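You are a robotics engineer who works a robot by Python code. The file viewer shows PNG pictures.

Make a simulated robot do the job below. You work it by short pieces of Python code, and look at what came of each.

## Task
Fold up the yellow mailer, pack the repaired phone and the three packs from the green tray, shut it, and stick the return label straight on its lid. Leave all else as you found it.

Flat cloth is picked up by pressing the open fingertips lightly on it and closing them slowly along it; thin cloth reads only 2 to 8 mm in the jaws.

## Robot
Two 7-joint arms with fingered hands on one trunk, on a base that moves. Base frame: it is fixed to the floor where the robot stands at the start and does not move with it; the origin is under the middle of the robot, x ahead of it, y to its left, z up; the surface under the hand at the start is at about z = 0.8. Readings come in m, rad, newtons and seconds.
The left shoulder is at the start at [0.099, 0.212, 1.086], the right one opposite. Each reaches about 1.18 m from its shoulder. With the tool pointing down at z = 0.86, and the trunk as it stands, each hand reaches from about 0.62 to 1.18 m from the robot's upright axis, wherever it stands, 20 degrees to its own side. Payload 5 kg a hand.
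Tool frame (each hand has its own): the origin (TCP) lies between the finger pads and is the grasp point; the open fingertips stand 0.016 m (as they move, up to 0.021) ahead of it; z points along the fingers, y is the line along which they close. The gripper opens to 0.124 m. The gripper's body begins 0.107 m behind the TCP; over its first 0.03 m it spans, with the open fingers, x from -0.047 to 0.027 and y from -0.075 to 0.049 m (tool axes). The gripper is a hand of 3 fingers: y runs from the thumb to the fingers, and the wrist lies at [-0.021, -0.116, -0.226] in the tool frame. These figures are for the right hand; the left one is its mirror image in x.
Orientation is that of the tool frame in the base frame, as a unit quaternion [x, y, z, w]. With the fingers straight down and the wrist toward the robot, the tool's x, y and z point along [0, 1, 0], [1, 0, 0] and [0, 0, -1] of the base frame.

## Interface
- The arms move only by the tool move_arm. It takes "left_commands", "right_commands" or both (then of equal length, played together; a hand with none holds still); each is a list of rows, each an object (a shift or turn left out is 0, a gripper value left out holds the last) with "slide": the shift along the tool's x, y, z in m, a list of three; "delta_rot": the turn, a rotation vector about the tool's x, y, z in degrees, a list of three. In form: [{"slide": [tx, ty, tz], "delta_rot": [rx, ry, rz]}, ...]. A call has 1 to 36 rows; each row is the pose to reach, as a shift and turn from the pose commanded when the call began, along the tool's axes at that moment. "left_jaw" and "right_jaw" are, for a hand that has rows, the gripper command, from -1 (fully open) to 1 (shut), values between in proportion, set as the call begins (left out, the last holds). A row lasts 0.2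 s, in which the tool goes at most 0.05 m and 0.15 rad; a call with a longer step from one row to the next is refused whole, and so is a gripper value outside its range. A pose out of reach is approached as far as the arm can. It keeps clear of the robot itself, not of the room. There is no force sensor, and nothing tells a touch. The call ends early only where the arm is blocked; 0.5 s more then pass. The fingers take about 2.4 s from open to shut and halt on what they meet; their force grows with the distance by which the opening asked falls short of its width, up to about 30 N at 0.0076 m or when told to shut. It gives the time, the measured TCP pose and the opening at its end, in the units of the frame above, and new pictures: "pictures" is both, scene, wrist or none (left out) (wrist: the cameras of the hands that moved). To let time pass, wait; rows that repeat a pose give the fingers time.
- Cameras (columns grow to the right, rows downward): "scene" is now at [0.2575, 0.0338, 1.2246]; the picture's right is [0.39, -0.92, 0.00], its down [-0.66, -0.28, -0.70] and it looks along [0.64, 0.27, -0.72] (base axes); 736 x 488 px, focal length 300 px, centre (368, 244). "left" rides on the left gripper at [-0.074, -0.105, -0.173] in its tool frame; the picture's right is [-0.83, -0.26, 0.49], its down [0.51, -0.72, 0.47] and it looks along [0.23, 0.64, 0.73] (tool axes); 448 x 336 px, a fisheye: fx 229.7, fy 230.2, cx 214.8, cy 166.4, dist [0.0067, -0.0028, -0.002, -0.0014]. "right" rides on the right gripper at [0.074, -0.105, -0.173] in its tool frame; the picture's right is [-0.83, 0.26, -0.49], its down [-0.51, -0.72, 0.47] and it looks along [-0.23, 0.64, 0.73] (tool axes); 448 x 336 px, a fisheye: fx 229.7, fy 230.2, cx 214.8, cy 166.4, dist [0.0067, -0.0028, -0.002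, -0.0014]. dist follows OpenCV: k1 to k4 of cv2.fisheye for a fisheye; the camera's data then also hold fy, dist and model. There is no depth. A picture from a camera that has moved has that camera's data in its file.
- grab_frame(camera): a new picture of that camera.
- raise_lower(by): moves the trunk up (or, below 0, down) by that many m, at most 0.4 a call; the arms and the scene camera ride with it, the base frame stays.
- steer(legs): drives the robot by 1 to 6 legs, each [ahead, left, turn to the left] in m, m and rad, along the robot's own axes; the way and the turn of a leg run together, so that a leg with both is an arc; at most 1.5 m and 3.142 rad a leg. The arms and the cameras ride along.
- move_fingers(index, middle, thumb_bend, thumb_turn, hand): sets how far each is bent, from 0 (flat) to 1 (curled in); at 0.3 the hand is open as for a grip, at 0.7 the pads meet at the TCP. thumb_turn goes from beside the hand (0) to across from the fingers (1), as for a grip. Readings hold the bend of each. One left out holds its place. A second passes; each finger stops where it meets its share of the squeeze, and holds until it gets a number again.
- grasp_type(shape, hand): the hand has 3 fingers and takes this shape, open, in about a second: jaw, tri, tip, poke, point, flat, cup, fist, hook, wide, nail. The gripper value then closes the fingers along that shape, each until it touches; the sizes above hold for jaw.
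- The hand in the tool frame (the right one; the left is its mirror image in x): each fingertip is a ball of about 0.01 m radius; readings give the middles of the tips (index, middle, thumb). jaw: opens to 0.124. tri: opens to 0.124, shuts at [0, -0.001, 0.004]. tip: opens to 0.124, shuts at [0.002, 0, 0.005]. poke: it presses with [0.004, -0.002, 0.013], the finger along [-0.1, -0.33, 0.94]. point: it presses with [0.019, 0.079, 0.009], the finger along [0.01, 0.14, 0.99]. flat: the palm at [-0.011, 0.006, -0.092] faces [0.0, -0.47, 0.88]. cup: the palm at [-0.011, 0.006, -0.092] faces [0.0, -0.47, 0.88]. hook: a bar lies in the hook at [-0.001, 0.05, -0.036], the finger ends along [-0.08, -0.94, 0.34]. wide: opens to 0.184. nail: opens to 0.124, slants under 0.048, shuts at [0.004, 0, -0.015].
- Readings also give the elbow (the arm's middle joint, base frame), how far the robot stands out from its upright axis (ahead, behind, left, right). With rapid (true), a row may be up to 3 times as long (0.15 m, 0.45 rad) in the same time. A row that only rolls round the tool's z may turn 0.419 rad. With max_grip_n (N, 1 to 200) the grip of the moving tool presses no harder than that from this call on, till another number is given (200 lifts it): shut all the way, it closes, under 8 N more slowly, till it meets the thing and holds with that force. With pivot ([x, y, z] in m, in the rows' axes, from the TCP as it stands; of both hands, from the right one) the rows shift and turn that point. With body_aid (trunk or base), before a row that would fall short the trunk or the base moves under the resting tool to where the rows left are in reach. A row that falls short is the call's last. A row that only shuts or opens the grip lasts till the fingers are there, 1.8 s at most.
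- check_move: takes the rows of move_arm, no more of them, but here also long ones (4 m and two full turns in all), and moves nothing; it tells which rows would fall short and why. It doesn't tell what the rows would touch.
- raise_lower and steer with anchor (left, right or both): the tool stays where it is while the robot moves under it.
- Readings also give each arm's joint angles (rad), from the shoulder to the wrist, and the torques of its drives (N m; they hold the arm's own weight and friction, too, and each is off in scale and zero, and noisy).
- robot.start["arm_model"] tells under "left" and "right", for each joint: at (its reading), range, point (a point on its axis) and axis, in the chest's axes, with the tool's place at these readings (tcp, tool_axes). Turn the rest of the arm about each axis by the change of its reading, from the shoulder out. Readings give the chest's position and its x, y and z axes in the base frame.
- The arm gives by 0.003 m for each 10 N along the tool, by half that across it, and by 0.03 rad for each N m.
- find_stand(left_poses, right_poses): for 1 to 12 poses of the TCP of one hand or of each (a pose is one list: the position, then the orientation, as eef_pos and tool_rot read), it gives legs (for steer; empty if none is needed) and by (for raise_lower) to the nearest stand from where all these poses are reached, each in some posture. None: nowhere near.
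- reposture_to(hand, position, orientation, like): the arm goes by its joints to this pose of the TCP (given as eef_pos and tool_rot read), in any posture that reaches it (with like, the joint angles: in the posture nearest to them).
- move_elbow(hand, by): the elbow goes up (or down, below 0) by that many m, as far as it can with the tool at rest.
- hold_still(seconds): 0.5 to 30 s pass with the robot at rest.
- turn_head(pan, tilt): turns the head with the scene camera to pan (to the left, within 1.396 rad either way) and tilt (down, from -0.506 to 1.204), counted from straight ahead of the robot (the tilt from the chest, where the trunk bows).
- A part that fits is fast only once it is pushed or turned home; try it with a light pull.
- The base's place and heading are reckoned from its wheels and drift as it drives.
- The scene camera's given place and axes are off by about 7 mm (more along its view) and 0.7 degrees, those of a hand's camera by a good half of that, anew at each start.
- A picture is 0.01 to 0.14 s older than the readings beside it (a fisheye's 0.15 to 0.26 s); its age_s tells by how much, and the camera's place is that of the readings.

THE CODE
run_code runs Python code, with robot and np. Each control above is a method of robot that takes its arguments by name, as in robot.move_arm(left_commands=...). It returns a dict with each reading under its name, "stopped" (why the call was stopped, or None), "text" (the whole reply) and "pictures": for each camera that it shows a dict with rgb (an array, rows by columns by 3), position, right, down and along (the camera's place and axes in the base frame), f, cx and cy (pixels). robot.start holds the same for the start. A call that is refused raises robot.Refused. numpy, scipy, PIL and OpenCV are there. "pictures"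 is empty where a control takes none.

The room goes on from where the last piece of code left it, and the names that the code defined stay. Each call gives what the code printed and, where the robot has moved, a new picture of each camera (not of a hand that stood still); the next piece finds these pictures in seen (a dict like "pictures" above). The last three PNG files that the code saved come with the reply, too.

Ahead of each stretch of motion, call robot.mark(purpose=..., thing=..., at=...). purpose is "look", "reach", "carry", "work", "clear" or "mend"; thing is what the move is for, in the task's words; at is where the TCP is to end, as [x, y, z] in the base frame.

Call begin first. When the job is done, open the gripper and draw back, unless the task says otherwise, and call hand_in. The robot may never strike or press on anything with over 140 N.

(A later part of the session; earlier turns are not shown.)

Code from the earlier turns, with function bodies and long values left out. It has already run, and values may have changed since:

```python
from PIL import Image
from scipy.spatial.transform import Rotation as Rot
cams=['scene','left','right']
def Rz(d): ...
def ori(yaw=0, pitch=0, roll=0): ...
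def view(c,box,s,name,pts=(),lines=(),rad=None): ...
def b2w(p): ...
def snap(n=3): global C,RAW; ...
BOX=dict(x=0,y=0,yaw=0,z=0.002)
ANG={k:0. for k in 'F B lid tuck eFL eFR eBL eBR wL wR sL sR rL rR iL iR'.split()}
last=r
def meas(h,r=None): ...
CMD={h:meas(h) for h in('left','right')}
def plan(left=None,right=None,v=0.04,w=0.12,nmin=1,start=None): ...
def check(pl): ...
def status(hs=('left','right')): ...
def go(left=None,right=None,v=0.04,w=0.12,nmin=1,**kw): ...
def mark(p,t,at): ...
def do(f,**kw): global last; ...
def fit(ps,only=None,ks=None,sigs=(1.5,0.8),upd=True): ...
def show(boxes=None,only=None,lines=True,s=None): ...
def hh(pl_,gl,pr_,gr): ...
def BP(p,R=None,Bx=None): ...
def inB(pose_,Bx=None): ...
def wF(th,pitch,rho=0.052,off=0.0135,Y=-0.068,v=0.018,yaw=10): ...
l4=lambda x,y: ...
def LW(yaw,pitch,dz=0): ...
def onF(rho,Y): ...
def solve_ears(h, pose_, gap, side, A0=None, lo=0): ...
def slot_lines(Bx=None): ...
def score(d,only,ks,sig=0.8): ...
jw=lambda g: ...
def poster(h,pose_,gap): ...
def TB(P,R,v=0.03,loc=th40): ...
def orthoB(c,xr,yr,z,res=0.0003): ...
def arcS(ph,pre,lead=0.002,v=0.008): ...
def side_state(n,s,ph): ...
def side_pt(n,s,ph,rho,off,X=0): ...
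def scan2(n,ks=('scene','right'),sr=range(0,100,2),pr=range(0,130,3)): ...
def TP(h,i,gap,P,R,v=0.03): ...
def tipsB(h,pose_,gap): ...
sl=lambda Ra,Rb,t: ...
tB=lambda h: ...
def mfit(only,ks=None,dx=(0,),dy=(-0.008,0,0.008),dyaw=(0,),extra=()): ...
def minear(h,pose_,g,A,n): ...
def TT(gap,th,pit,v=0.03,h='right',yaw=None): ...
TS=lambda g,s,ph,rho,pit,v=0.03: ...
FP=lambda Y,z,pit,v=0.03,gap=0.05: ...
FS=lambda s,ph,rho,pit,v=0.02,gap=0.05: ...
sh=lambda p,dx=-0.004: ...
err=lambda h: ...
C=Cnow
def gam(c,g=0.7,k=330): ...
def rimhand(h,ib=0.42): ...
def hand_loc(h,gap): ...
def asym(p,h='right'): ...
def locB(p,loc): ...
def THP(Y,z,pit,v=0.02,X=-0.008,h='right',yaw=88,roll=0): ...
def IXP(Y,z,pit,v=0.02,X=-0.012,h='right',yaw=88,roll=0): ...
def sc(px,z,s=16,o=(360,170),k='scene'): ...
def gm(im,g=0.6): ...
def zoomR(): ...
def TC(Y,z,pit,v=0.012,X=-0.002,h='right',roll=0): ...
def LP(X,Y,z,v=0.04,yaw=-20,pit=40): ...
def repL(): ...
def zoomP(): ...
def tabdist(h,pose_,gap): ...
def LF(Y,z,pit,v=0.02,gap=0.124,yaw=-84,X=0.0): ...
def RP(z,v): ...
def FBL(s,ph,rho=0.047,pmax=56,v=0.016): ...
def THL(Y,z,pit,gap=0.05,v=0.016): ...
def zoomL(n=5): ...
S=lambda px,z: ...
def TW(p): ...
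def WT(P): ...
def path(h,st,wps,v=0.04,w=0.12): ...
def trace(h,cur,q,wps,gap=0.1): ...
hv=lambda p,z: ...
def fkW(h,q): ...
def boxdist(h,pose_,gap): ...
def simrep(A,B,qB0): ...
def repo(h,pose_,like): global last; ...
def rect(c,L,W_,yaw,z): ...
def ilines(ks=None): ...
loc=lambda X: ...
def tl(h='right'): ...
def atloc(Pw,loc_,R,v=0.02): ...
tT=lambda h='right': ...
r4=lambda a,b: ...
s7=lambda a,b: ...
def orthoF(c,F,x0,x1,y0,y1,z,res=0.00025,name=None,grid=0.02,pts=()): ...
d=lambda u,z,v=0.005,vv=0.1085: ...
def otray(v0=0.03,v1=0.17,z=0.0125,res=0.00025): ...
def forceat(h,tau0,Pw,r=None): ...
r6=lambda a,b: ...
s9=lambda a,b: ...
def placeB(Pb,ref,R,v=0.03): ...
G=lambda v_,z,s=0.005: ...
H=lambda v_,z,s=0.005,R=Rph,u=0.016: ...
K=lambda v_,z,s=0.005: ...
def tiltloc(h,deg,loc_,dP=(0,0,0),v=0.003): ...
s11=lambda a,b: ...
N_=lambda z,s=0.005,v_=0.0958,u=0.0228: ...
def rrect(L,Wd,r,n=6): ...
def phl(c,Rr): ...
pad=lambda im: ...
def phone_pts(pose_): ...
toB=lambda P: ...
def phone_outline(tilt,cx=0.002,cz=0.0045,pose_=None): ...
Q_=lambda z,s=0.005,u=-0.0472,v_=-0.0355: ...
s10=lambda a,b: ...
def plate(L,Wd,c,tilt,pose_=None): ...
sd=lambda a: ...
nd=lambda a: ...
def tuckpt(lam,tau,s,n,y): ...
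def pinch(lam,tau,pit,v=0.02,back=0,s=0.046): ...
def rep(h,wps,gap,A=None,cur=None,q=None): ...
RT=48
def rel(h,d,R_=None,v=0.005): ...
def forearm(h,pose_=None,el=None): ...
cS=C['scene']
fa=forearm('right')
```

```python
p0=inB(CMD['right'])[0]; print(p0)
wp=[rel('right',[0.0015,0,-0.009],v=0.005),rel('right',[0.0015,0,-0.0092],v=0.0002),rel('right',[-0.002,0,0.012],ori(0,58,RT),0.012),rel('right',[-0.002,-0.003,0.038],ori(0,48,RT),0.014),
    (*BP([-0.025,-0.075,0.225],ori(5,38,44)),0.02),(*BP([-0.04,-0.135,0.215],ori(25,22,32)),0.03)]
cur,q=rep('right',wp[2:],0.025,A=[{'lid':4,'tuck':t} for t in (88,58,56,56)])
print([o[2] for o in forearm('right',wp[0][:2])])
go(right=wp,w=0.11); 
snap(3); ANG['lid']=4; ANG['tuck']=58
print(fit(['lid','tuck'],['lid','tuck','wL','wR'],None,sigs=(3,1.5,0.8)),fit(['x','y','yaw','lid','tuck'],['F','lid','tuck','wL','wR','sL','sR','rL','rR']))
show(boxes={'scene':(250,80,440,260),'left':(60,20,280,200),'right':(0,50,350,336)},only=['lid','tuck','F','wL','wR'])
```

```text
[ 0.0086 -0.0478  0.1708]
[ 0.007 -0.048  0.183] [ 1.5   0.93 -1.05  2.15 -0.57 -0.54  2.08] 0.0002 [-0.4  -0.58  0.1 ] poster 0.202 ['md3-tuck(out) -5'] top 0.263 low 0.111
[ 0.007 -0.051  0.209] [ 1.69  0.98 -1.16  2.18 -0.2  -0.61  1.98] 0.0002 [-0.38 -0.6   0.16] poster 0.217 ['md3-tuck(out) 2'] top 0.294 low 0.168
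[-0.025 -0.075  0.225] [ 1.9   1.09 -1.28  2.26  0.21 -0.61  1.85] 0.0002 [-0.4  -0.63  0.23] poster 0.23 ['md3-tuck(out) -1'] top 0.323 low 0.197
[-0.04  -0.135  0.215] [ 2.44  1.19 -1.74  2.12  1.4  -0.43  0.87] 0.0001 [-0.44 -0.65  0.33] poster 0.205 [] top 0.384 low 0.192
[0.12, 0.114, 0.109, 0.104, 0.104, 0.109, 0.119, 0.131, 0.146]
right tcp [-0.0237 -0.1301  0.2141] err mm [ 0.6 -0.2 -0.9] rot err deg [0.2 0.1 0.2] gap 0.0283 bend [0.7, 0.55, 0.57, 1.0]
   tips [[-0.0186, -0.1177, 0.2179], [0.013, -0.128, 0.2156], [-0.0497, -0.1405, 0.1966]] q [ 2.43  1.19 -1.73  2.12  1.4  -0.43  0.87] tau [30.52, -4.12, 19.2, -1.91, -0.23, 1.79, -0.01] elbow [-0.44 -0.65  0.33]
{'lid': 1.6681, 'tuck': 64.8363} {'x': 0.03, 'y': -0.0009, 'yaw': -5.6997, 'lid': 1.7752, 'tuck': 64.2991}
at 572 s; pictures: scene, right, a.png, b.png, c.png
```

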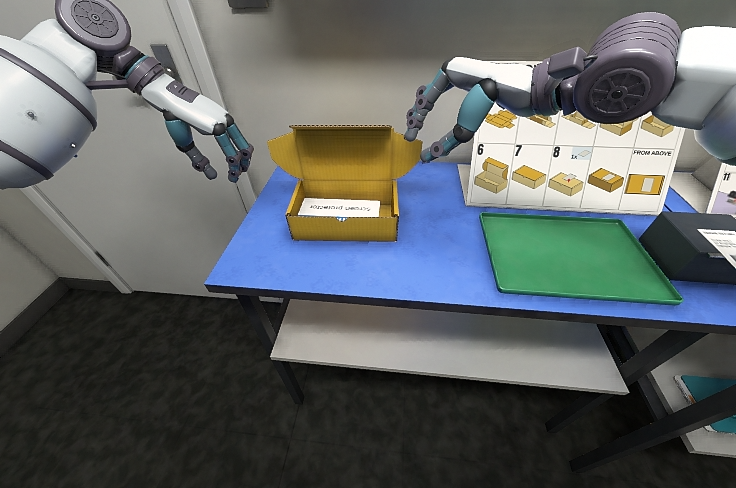

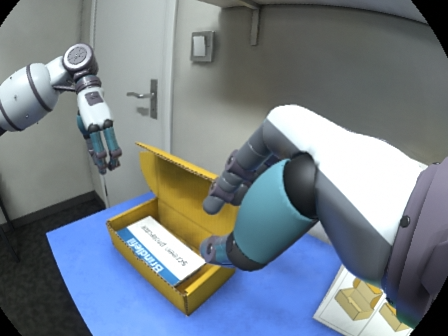

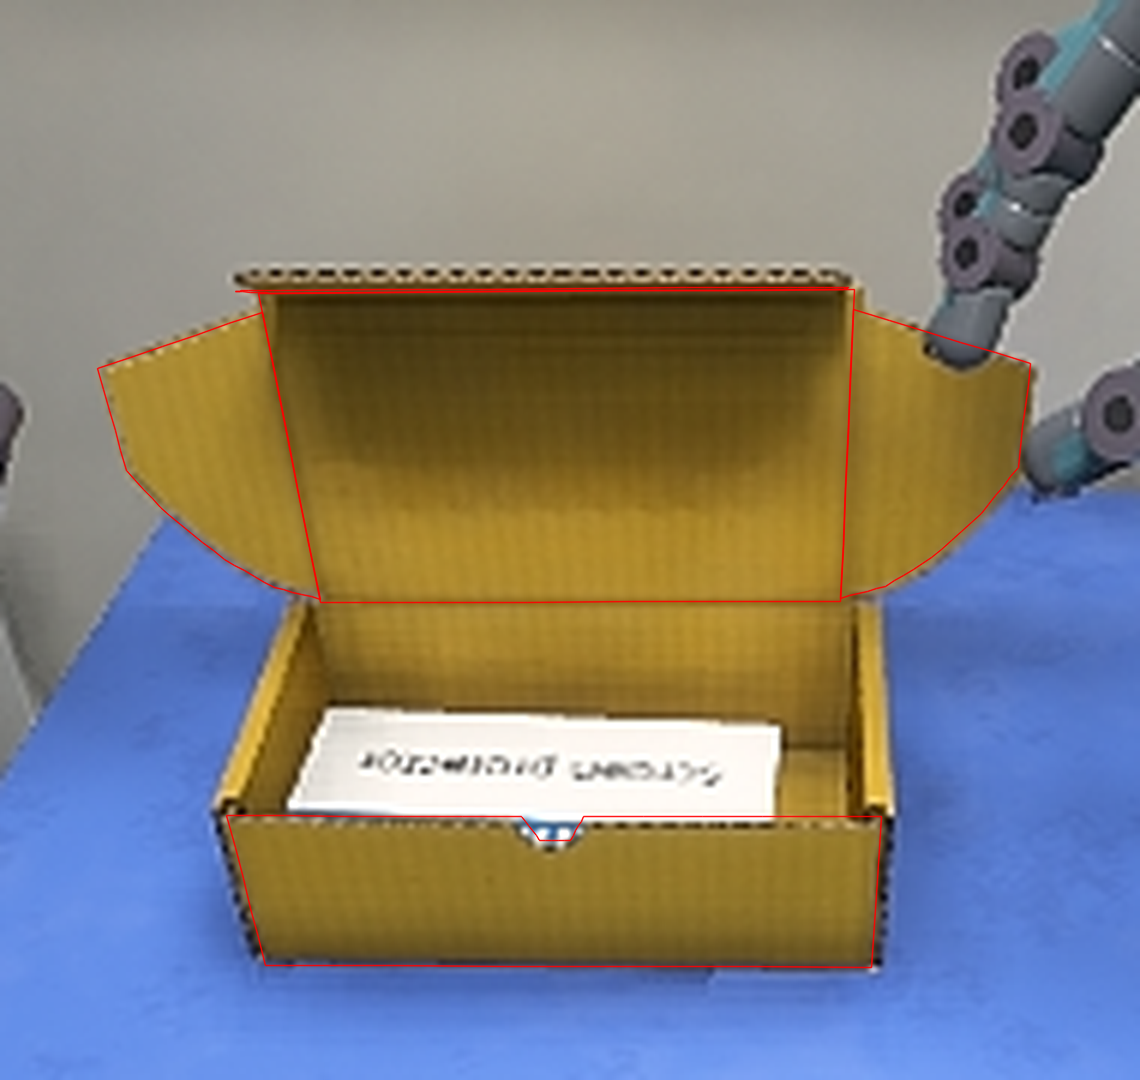

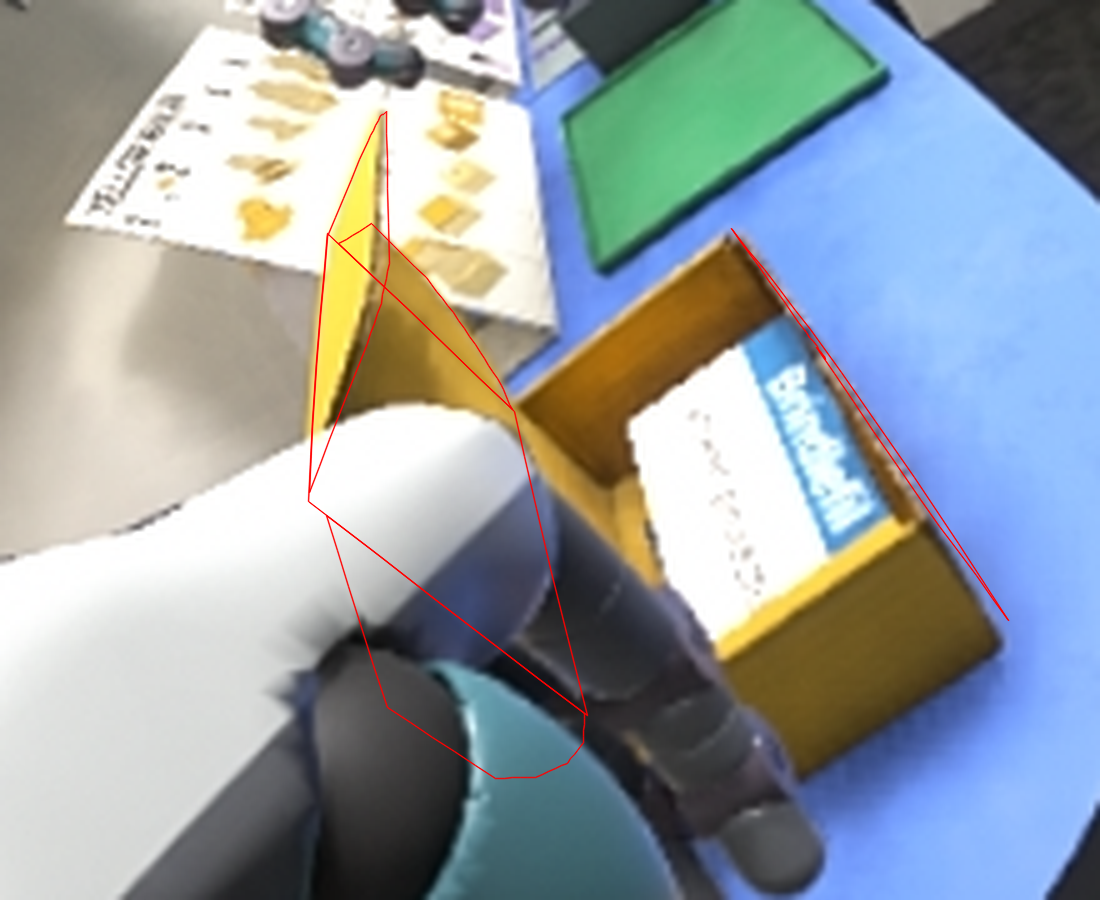

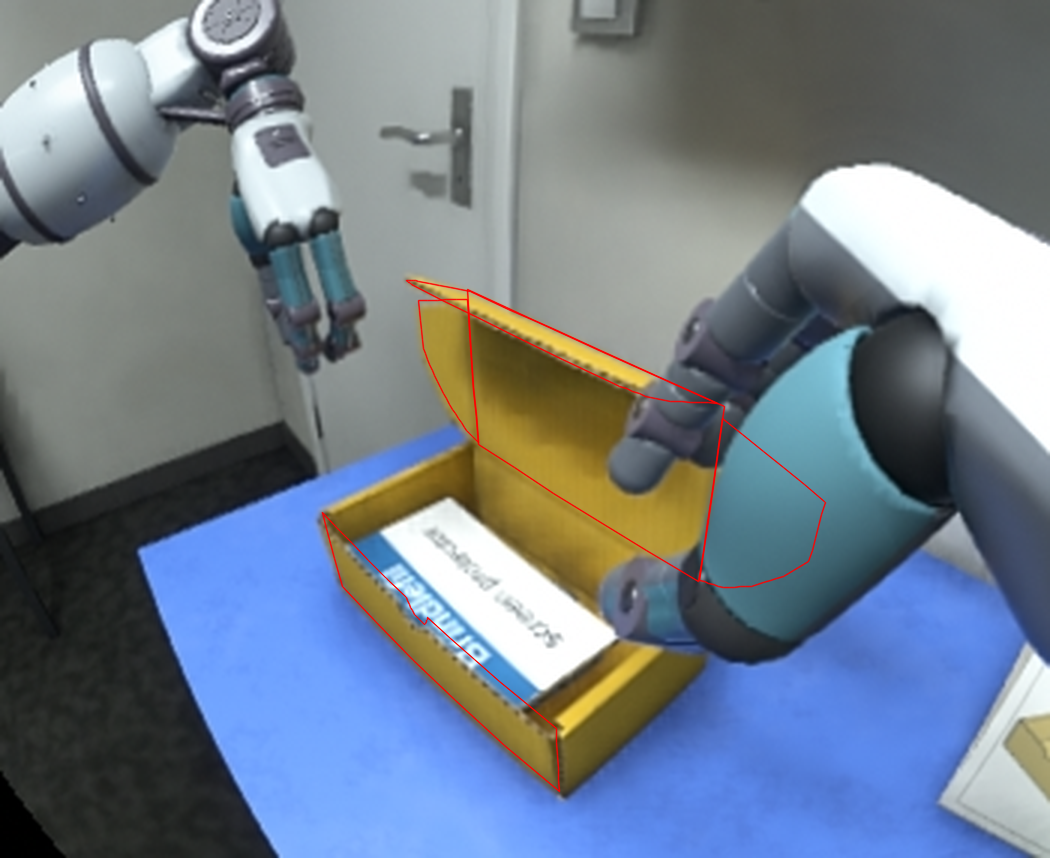

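```python
snap(5)
BOX.update(x=0.0297,y=-0.0004,yaw=-6.3); ANG['tuck']=60
print(fit(['x','y','yaw'],['F','B','sL','sR','rL','rR']),fit(['lid','tuck'],['lid','tuck','wL','wR']))
def obox(z=0.043,ks=('right','scene','left'),res=0.0003):
    FB=(Rz(BOX['yaw']),np.array([BOX['x'],BOX['y'],0]))
    Image.fromarray(gm(np.vstack([orthoF(C[k],FB,-0.075,0.075,-0.115,0.115,z,res,grid=0.01) for k in ks]),0.8)).save('a.png')
obox()
view(C['right'],(90,180,250,325),8,'c.png'); view(C['scene'],(280,170,410,250),11,'b.png')
```

```text
{'x': 0.0289, 'y': -0.0015, 'yaw': -5.3729} {'lid': 1.2106, 'tuck': 64.0167}
at 572 s; pictures: a.png, c.png, b.png
```

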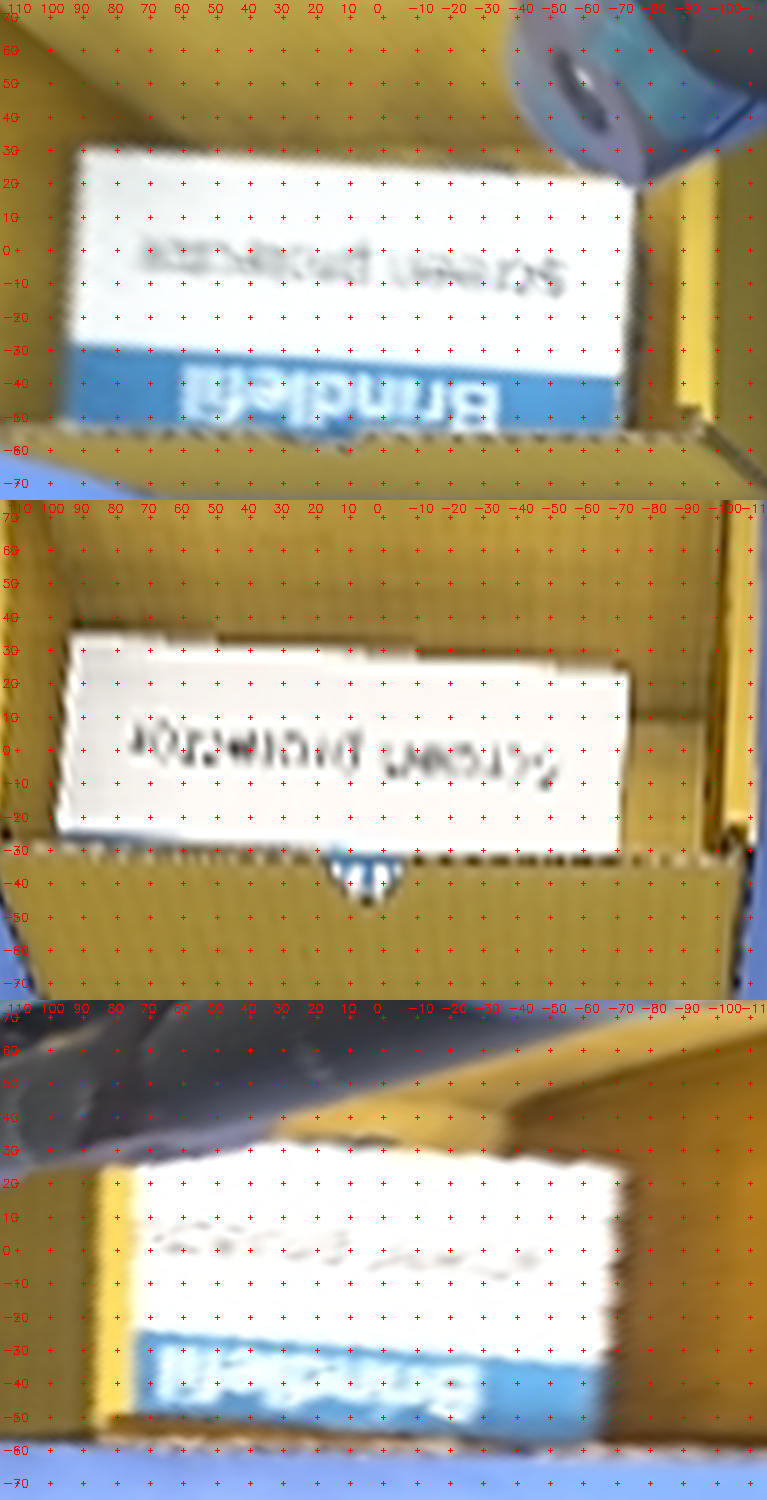

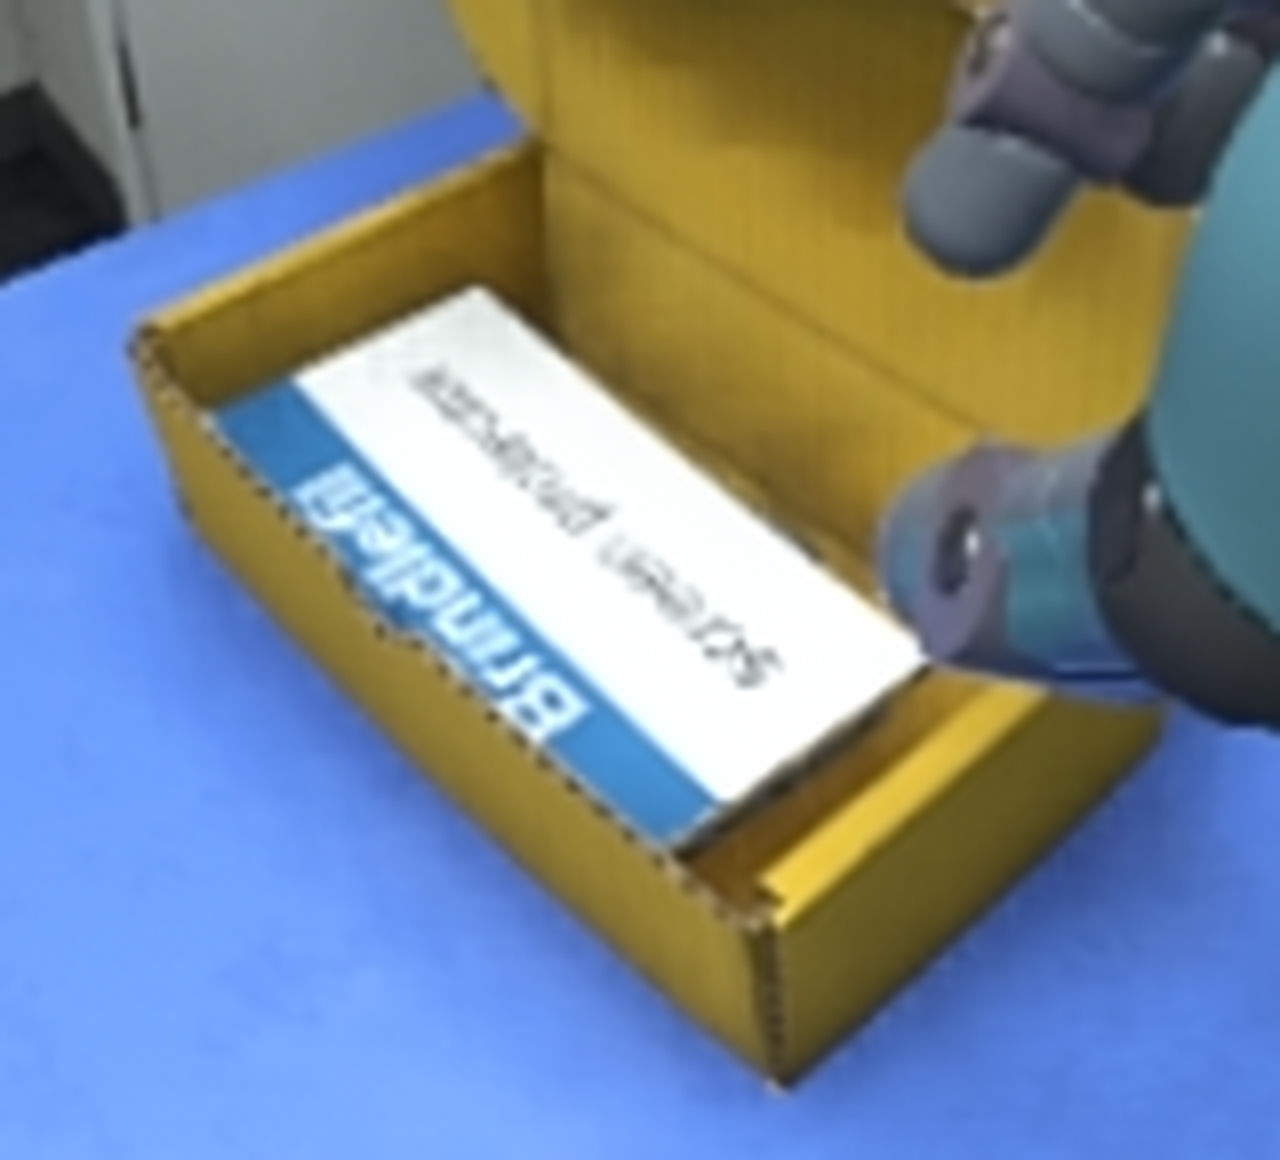

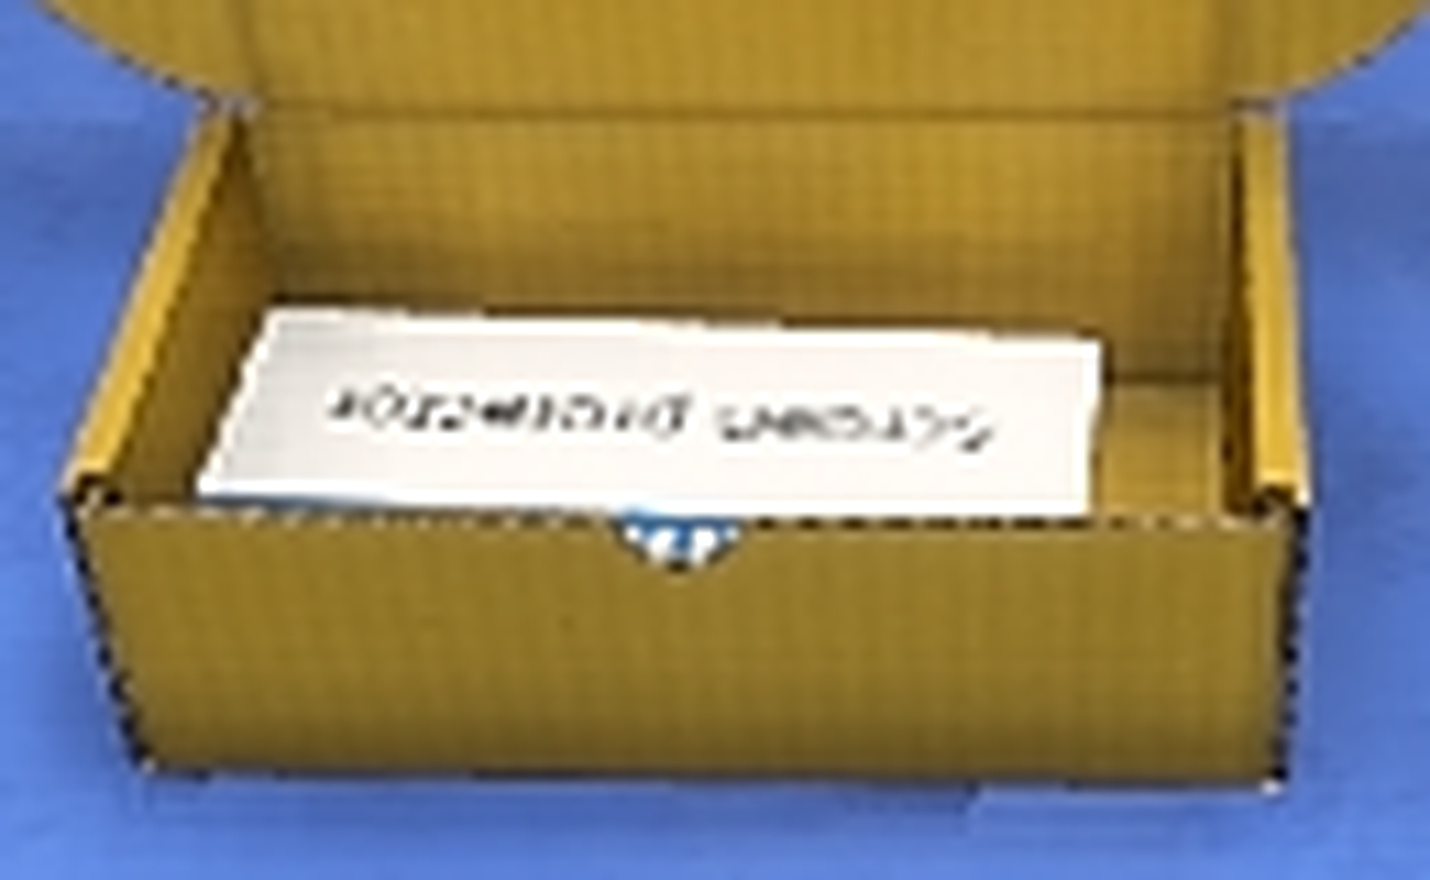

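```python
C0={k:dict(C[k]) for k in cams}
do('hold_still',seconds=3); snap(5)
def diffv(k,box,s,name):
    a=view(C0[k],box,s,None); b=view(C[k],box,s,None); d=np.clip(128+2*(b.astype(float)-a),0,255).astype(np.uint8)
    Image.fromarray(np.hstack([a,b,d])).save(name)
diffv('right',(100,195,230,310),5,'a.png'); diffv('scene',(280,170,410,250),5,'b.png'); diffv('left',(165,70,255,160),7,'c.png')
```

```text
at 575 s; pictures: scene, a.png, b.png, c.png
```

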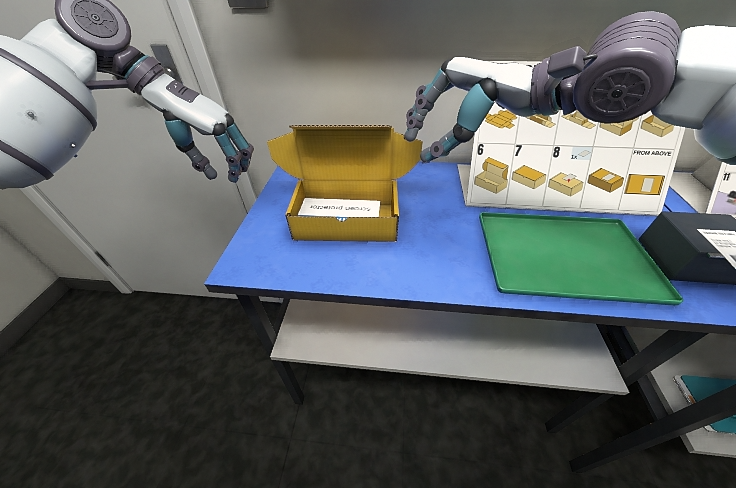

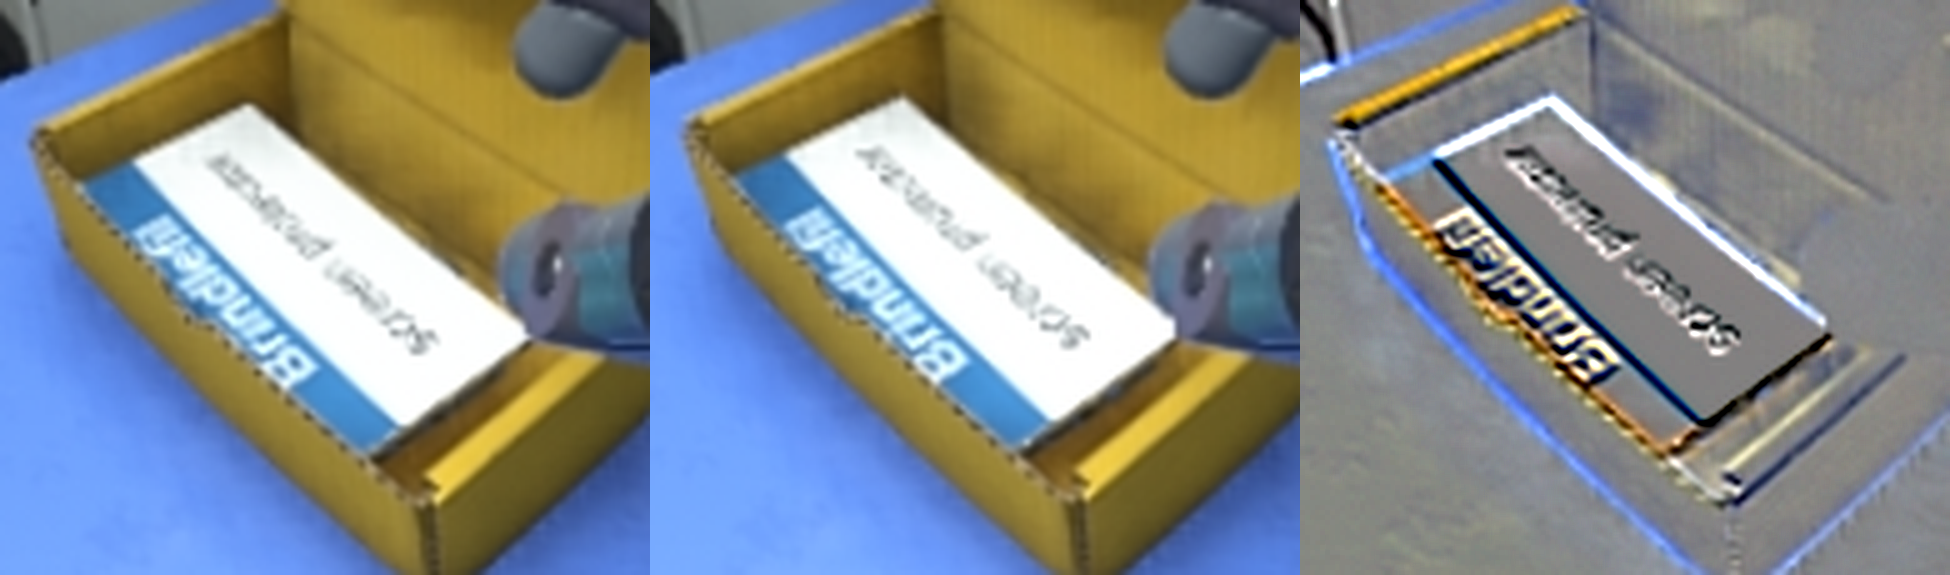

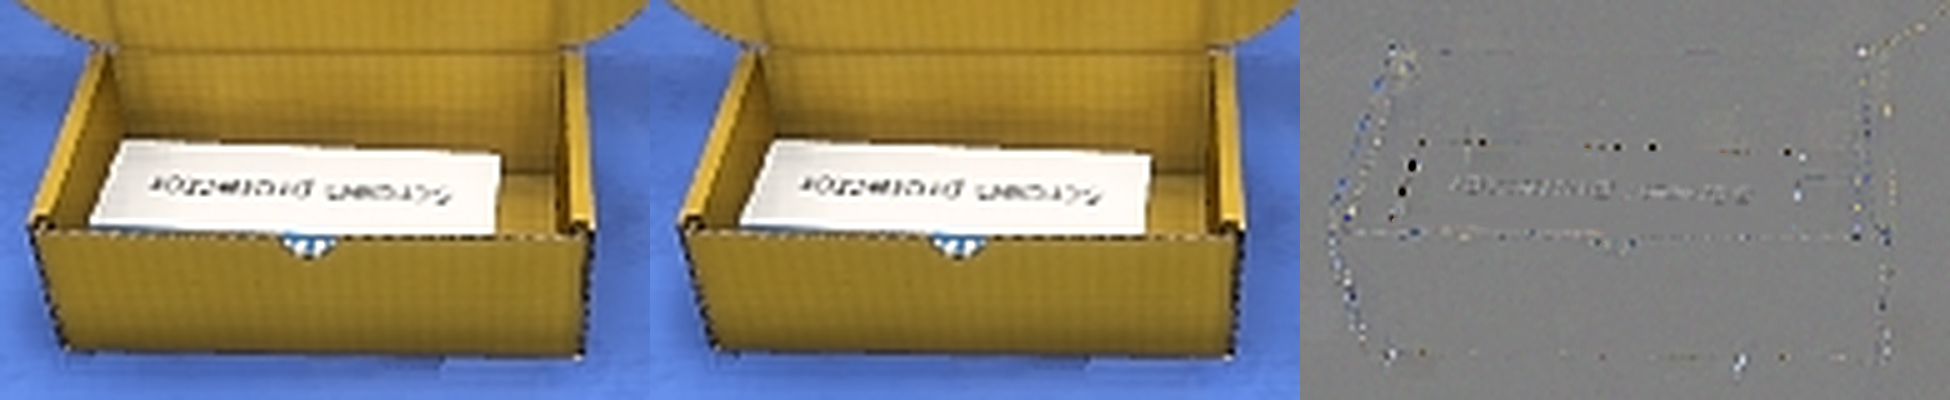

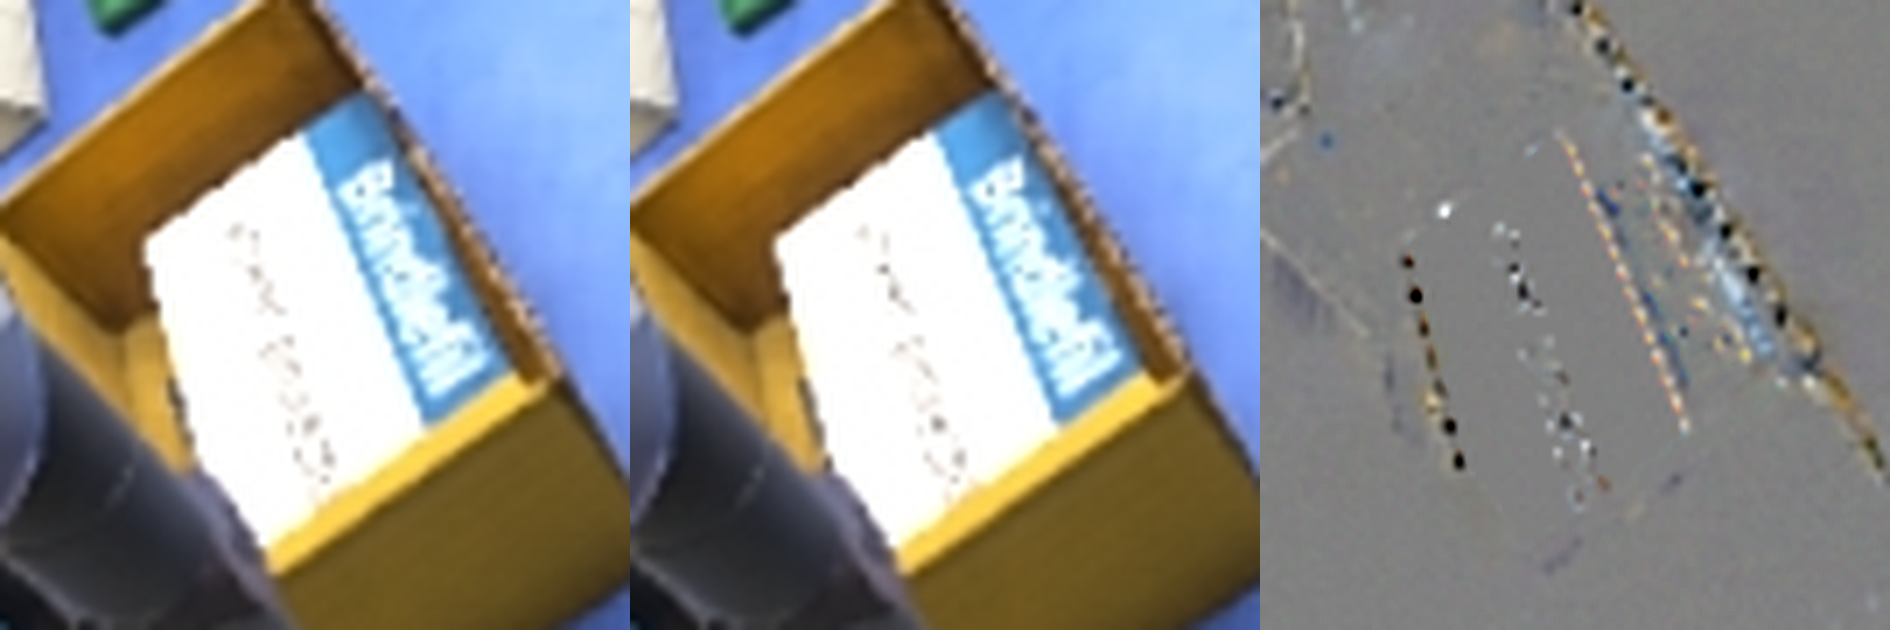

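```python
print(fit(['x','y','yaw'],['F','B','sL','sR','rL','rR']),fit(['lid','tuck'],['lid','tuck','wL','wR']),fit(['x','y','yaw','lid','tuck'],['F','lid','tuck','wL','wR','sL','sR','rL','rR']))
obox()
def boxl(c,L,Wd,yaw=0):
    V=np.array([[a*Wd/2,b*L/2,0] for a,b in((1,1),(-1,1),(-1,-1),(1,-1))])@Rz(yaw).T+c; V=[BP(v)[0] for v in V]; return [(V[i],V[(i+1)%4]) for i in range(4)]
a=view(C['right'],(155,235,225,305),14,None); b=view(C['right'],(155,235,225,305),14,None,lines=boxl([-0.0115,0.001,0.0375],0.156,0.074)+boxl([0.0015,0,0.029],0.054,0.071))
Image.fromarray(gm(np.hstack([a,b]),0.7)).save('b.png')
a=view(C['left'],(165,85,225,150),14,None); b=view(C['left'],(165,85,225,150),14,None,lines=boxl([-0.0115,0.001,0.0375],0.156,0.074)+boxl([0.0015,0,0.029],0.054,0.071))
Image.fromarray(gm(np.hstack([a,b]),0.8)).save('c.png'); print(toB(C['right']['position']),toB(C['left']['position']))
```

```text
{'x': 0.0309, 'y': -0.0015, 'yaw': -6.276} {'lid': 1.4434, 'tuck': 64.699} {'x': 0.0295, 'y': -0.0006, 'yaw': -6.1168, 'lid': 0.5006, 'tuck': 65.9504}
[-0.1805 -0.2316  0.3524] [-0.0733  0.3489  0.2978]
at 575 s; pictures: a.png, b.png, c.png
```

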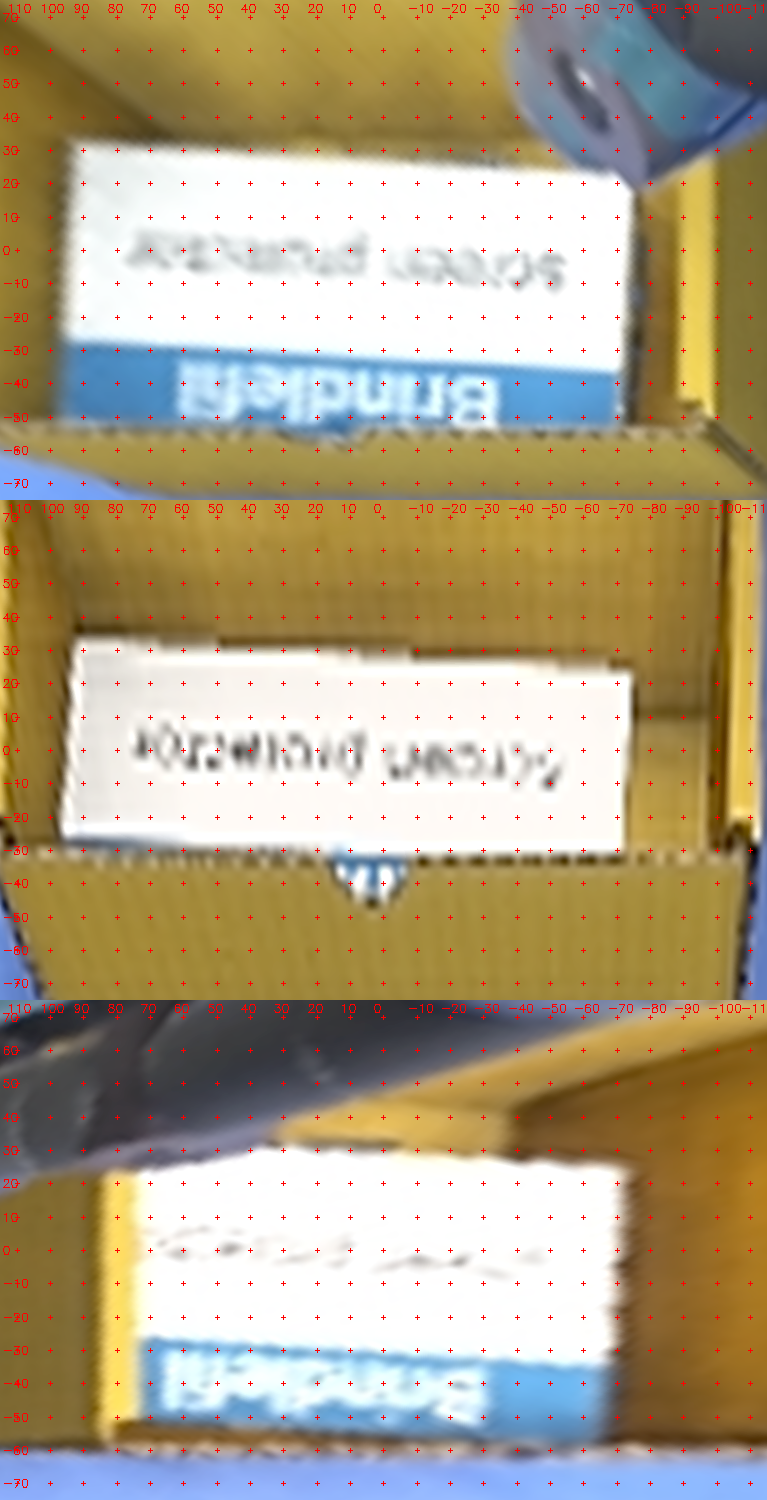

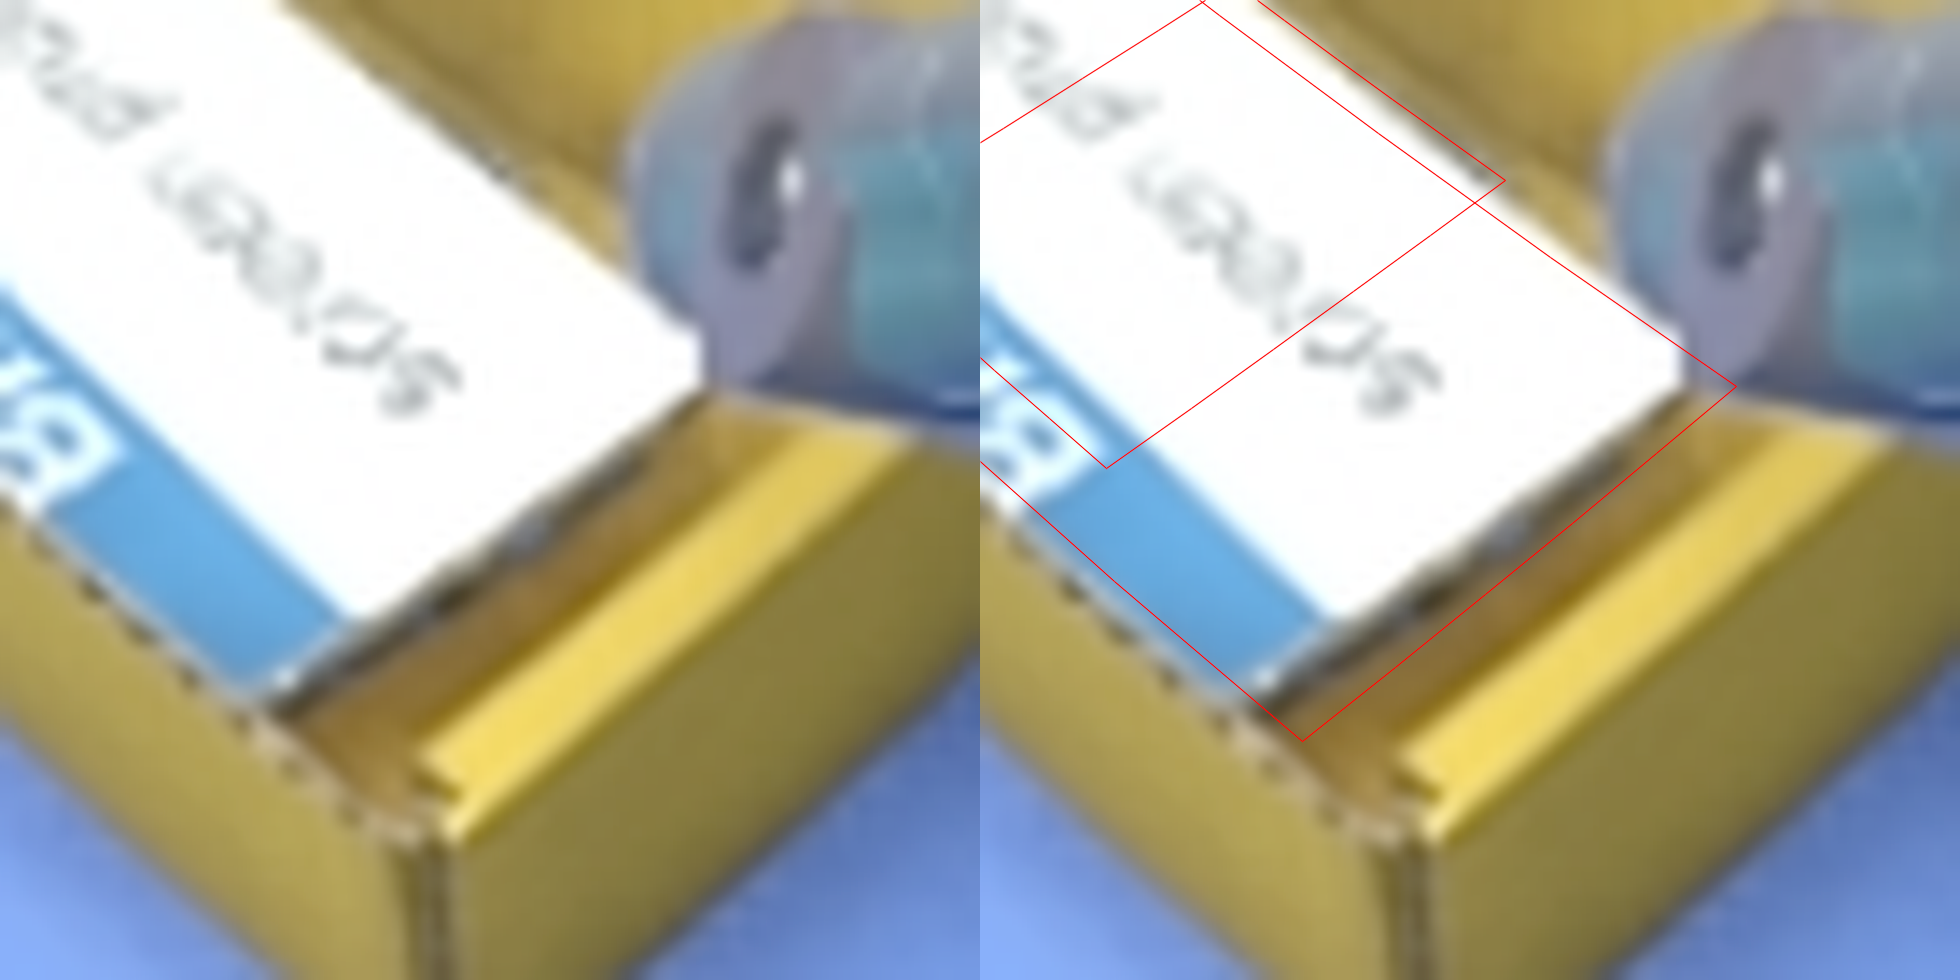

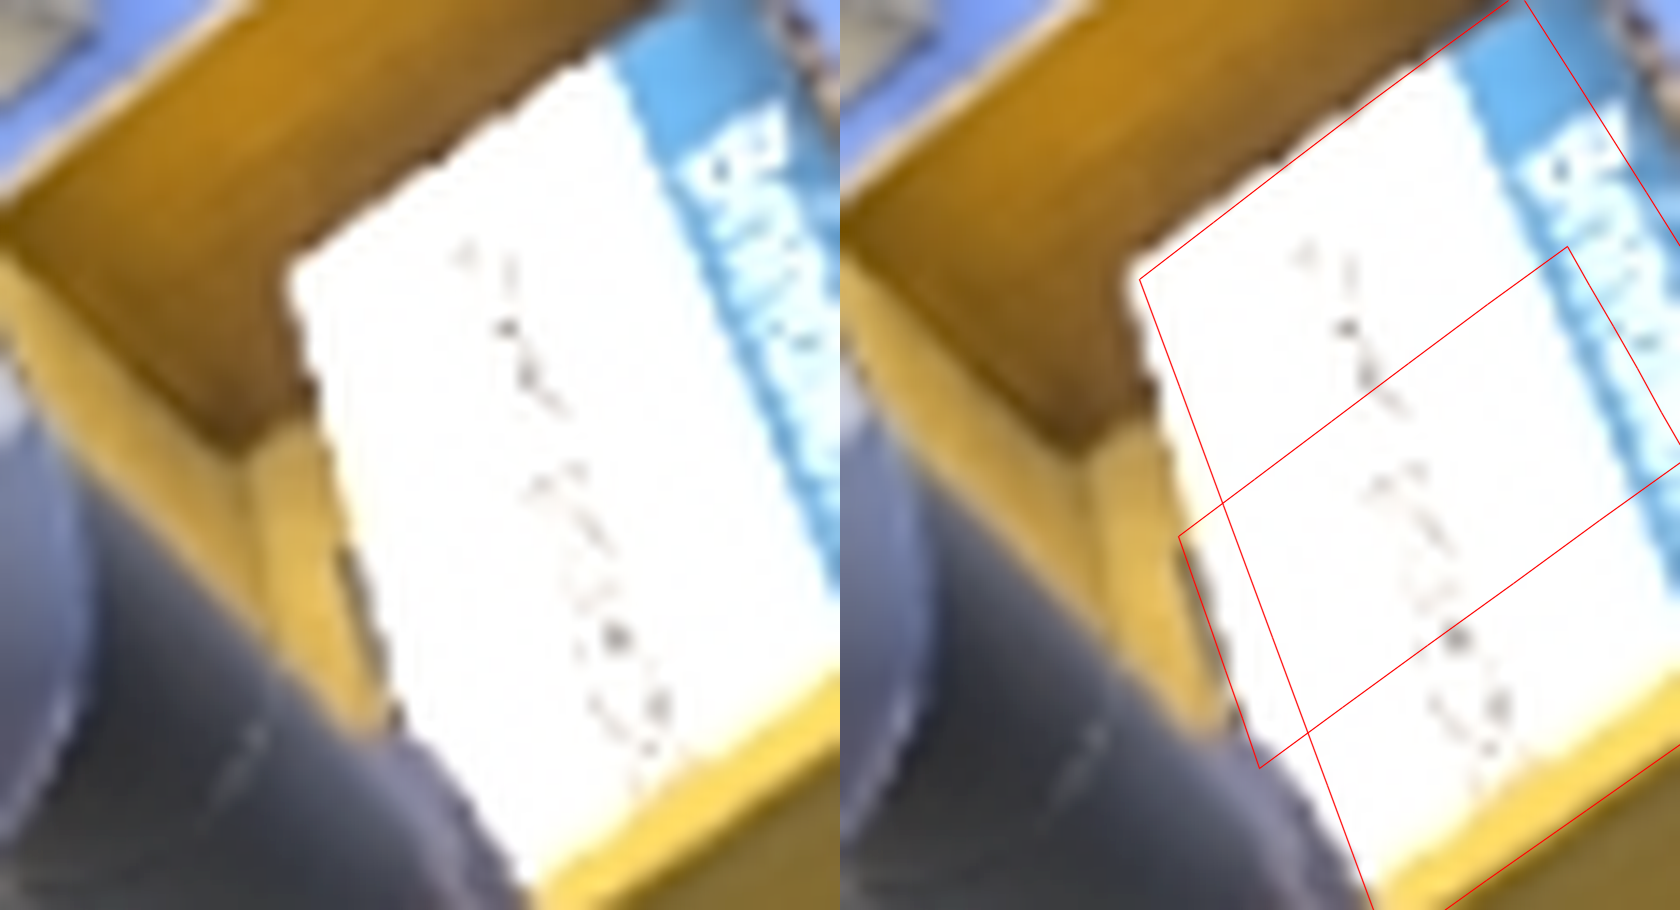

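```python
Rl=ori(-90,0,15)
PW=np.array([-0.028,0.1062,0.0595])
refL=np.array([0.002,0,0.004])
gL=placeB(PW,refL,Rl,0.012)
w1=[placeB(PW+[0.004,0.05,0.05],refL,Rl,0.035),placeB(PW+[0,0.002,0.028],refL,Rl,0.02),gL]
cur,q=rep('left',w1,0.026)
print([ (toB(gL[0]+gL[1]@t)).tolist() for t in tl('left')])
Cc=np.array([0.0645,-0.111,0.0]); psi=21
def tiltR(al): 
    d=np.array([np.cos(np.radians(psi)),-np.sin(np.radians(psi)),0]); return Rot.from_rotvec(np.cross([0,0,1],d)*np.radians(al)).as_matrix()
def tiltpose(al,v=0.015,p0=None):
    Pb,Rb_=inB(gL[:2]); Rt=tiltR(al); return (*BP(Cc+Rt@(Pb-Cc),Rt@Rb_),v)
cur,q=rep('left',[tiltpose(a) for a in (10,20,30,38)],0.011,cur=cur,q=q,A=[{}]*4)
pl=plan(left=w1+[tiltpose(a) for a in (10,20,30,38)]); check(pl)
print(hh(tiltpose(35)[:2],0.011,CMD['right'],0.03))
```

```text
[-0.027  0.156  0.113] [ 1.78  0.8  -0.88  1.72  1.69 -1.39 -0.97] 0 [-0.33  0.53  0.17] poster 0.396 (0.031, 'rL-ix3') top 0.393 low 0.097
[-0.031  0.108  0.091] [ 1.77  0.75 -0.91  1.76  1.63 -1.35 -0.9 ] 0 [-0.32  0.51  0.16] poster 0.347 (0.008, 'rL-ix3') top 0.374 low 0.075
[-0.031  0.106  0.063] [ 1.73  0.76 -0.93  1.77  1.61 -1.32 -0.91] 0.0001 [-0.32  0.51  0.14] poster 0.34 (0.005, 'iL-ix3') top 0.350 low 0.047
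[[-0.037, 0.0838, 0.056], [-0.0142, 0.0839, 0.063], [-0.0306, 0.1286, 0.0603]]
[-0.018  0.101  0.091] [ 1.84  0.66 -0.97  1.62  1.68 -1.49 -0.86] 0 [-0.28  0.48  0.17] poster 0.337 ['palm-tuck(in) 0'] top 0.370 low 0.075
[-0.001  0.095  0.116] [ 1.94  0.55 -1.02  1.43  1.73 -1.66 -0.82] 0 [-0.24  0.43  0.2 ] poster 0.327 ['palm-tuck(in) -19'] top 0.398 low 0.099
[0.019 0.087 0.138] [ 2.03  0.43 -1.06  1.19  1.78 -1.81 -0.82] 0.0001 [-0.21  0.38  0.23] poster 0.312 ['md1-lid(in) -1', 'ix1-tuck(in) -13'] top 0.415 low 0.118
[0.038 0.08  0.152] [ 2.1   0.31 -1.11  0.96  1.79 -1.93 -0.84] 0.0001 [-0.19  0.32  0.26] poster 0.296 ['md2-lid(in) -13', 'ix1-tuck(in) -12', 'th2-wL(in) 1'] top 0.421 low 0.130
every row is in reach
left fingertips at the last pose, as now bent (base frame): [[0.685, 0.605, 0.945], [0.706, 0.613, 0.937], [0.682, 0.651, 0.954]]
('palm', 'ix3', 0.13)
at 575 s; pictures: scene
```

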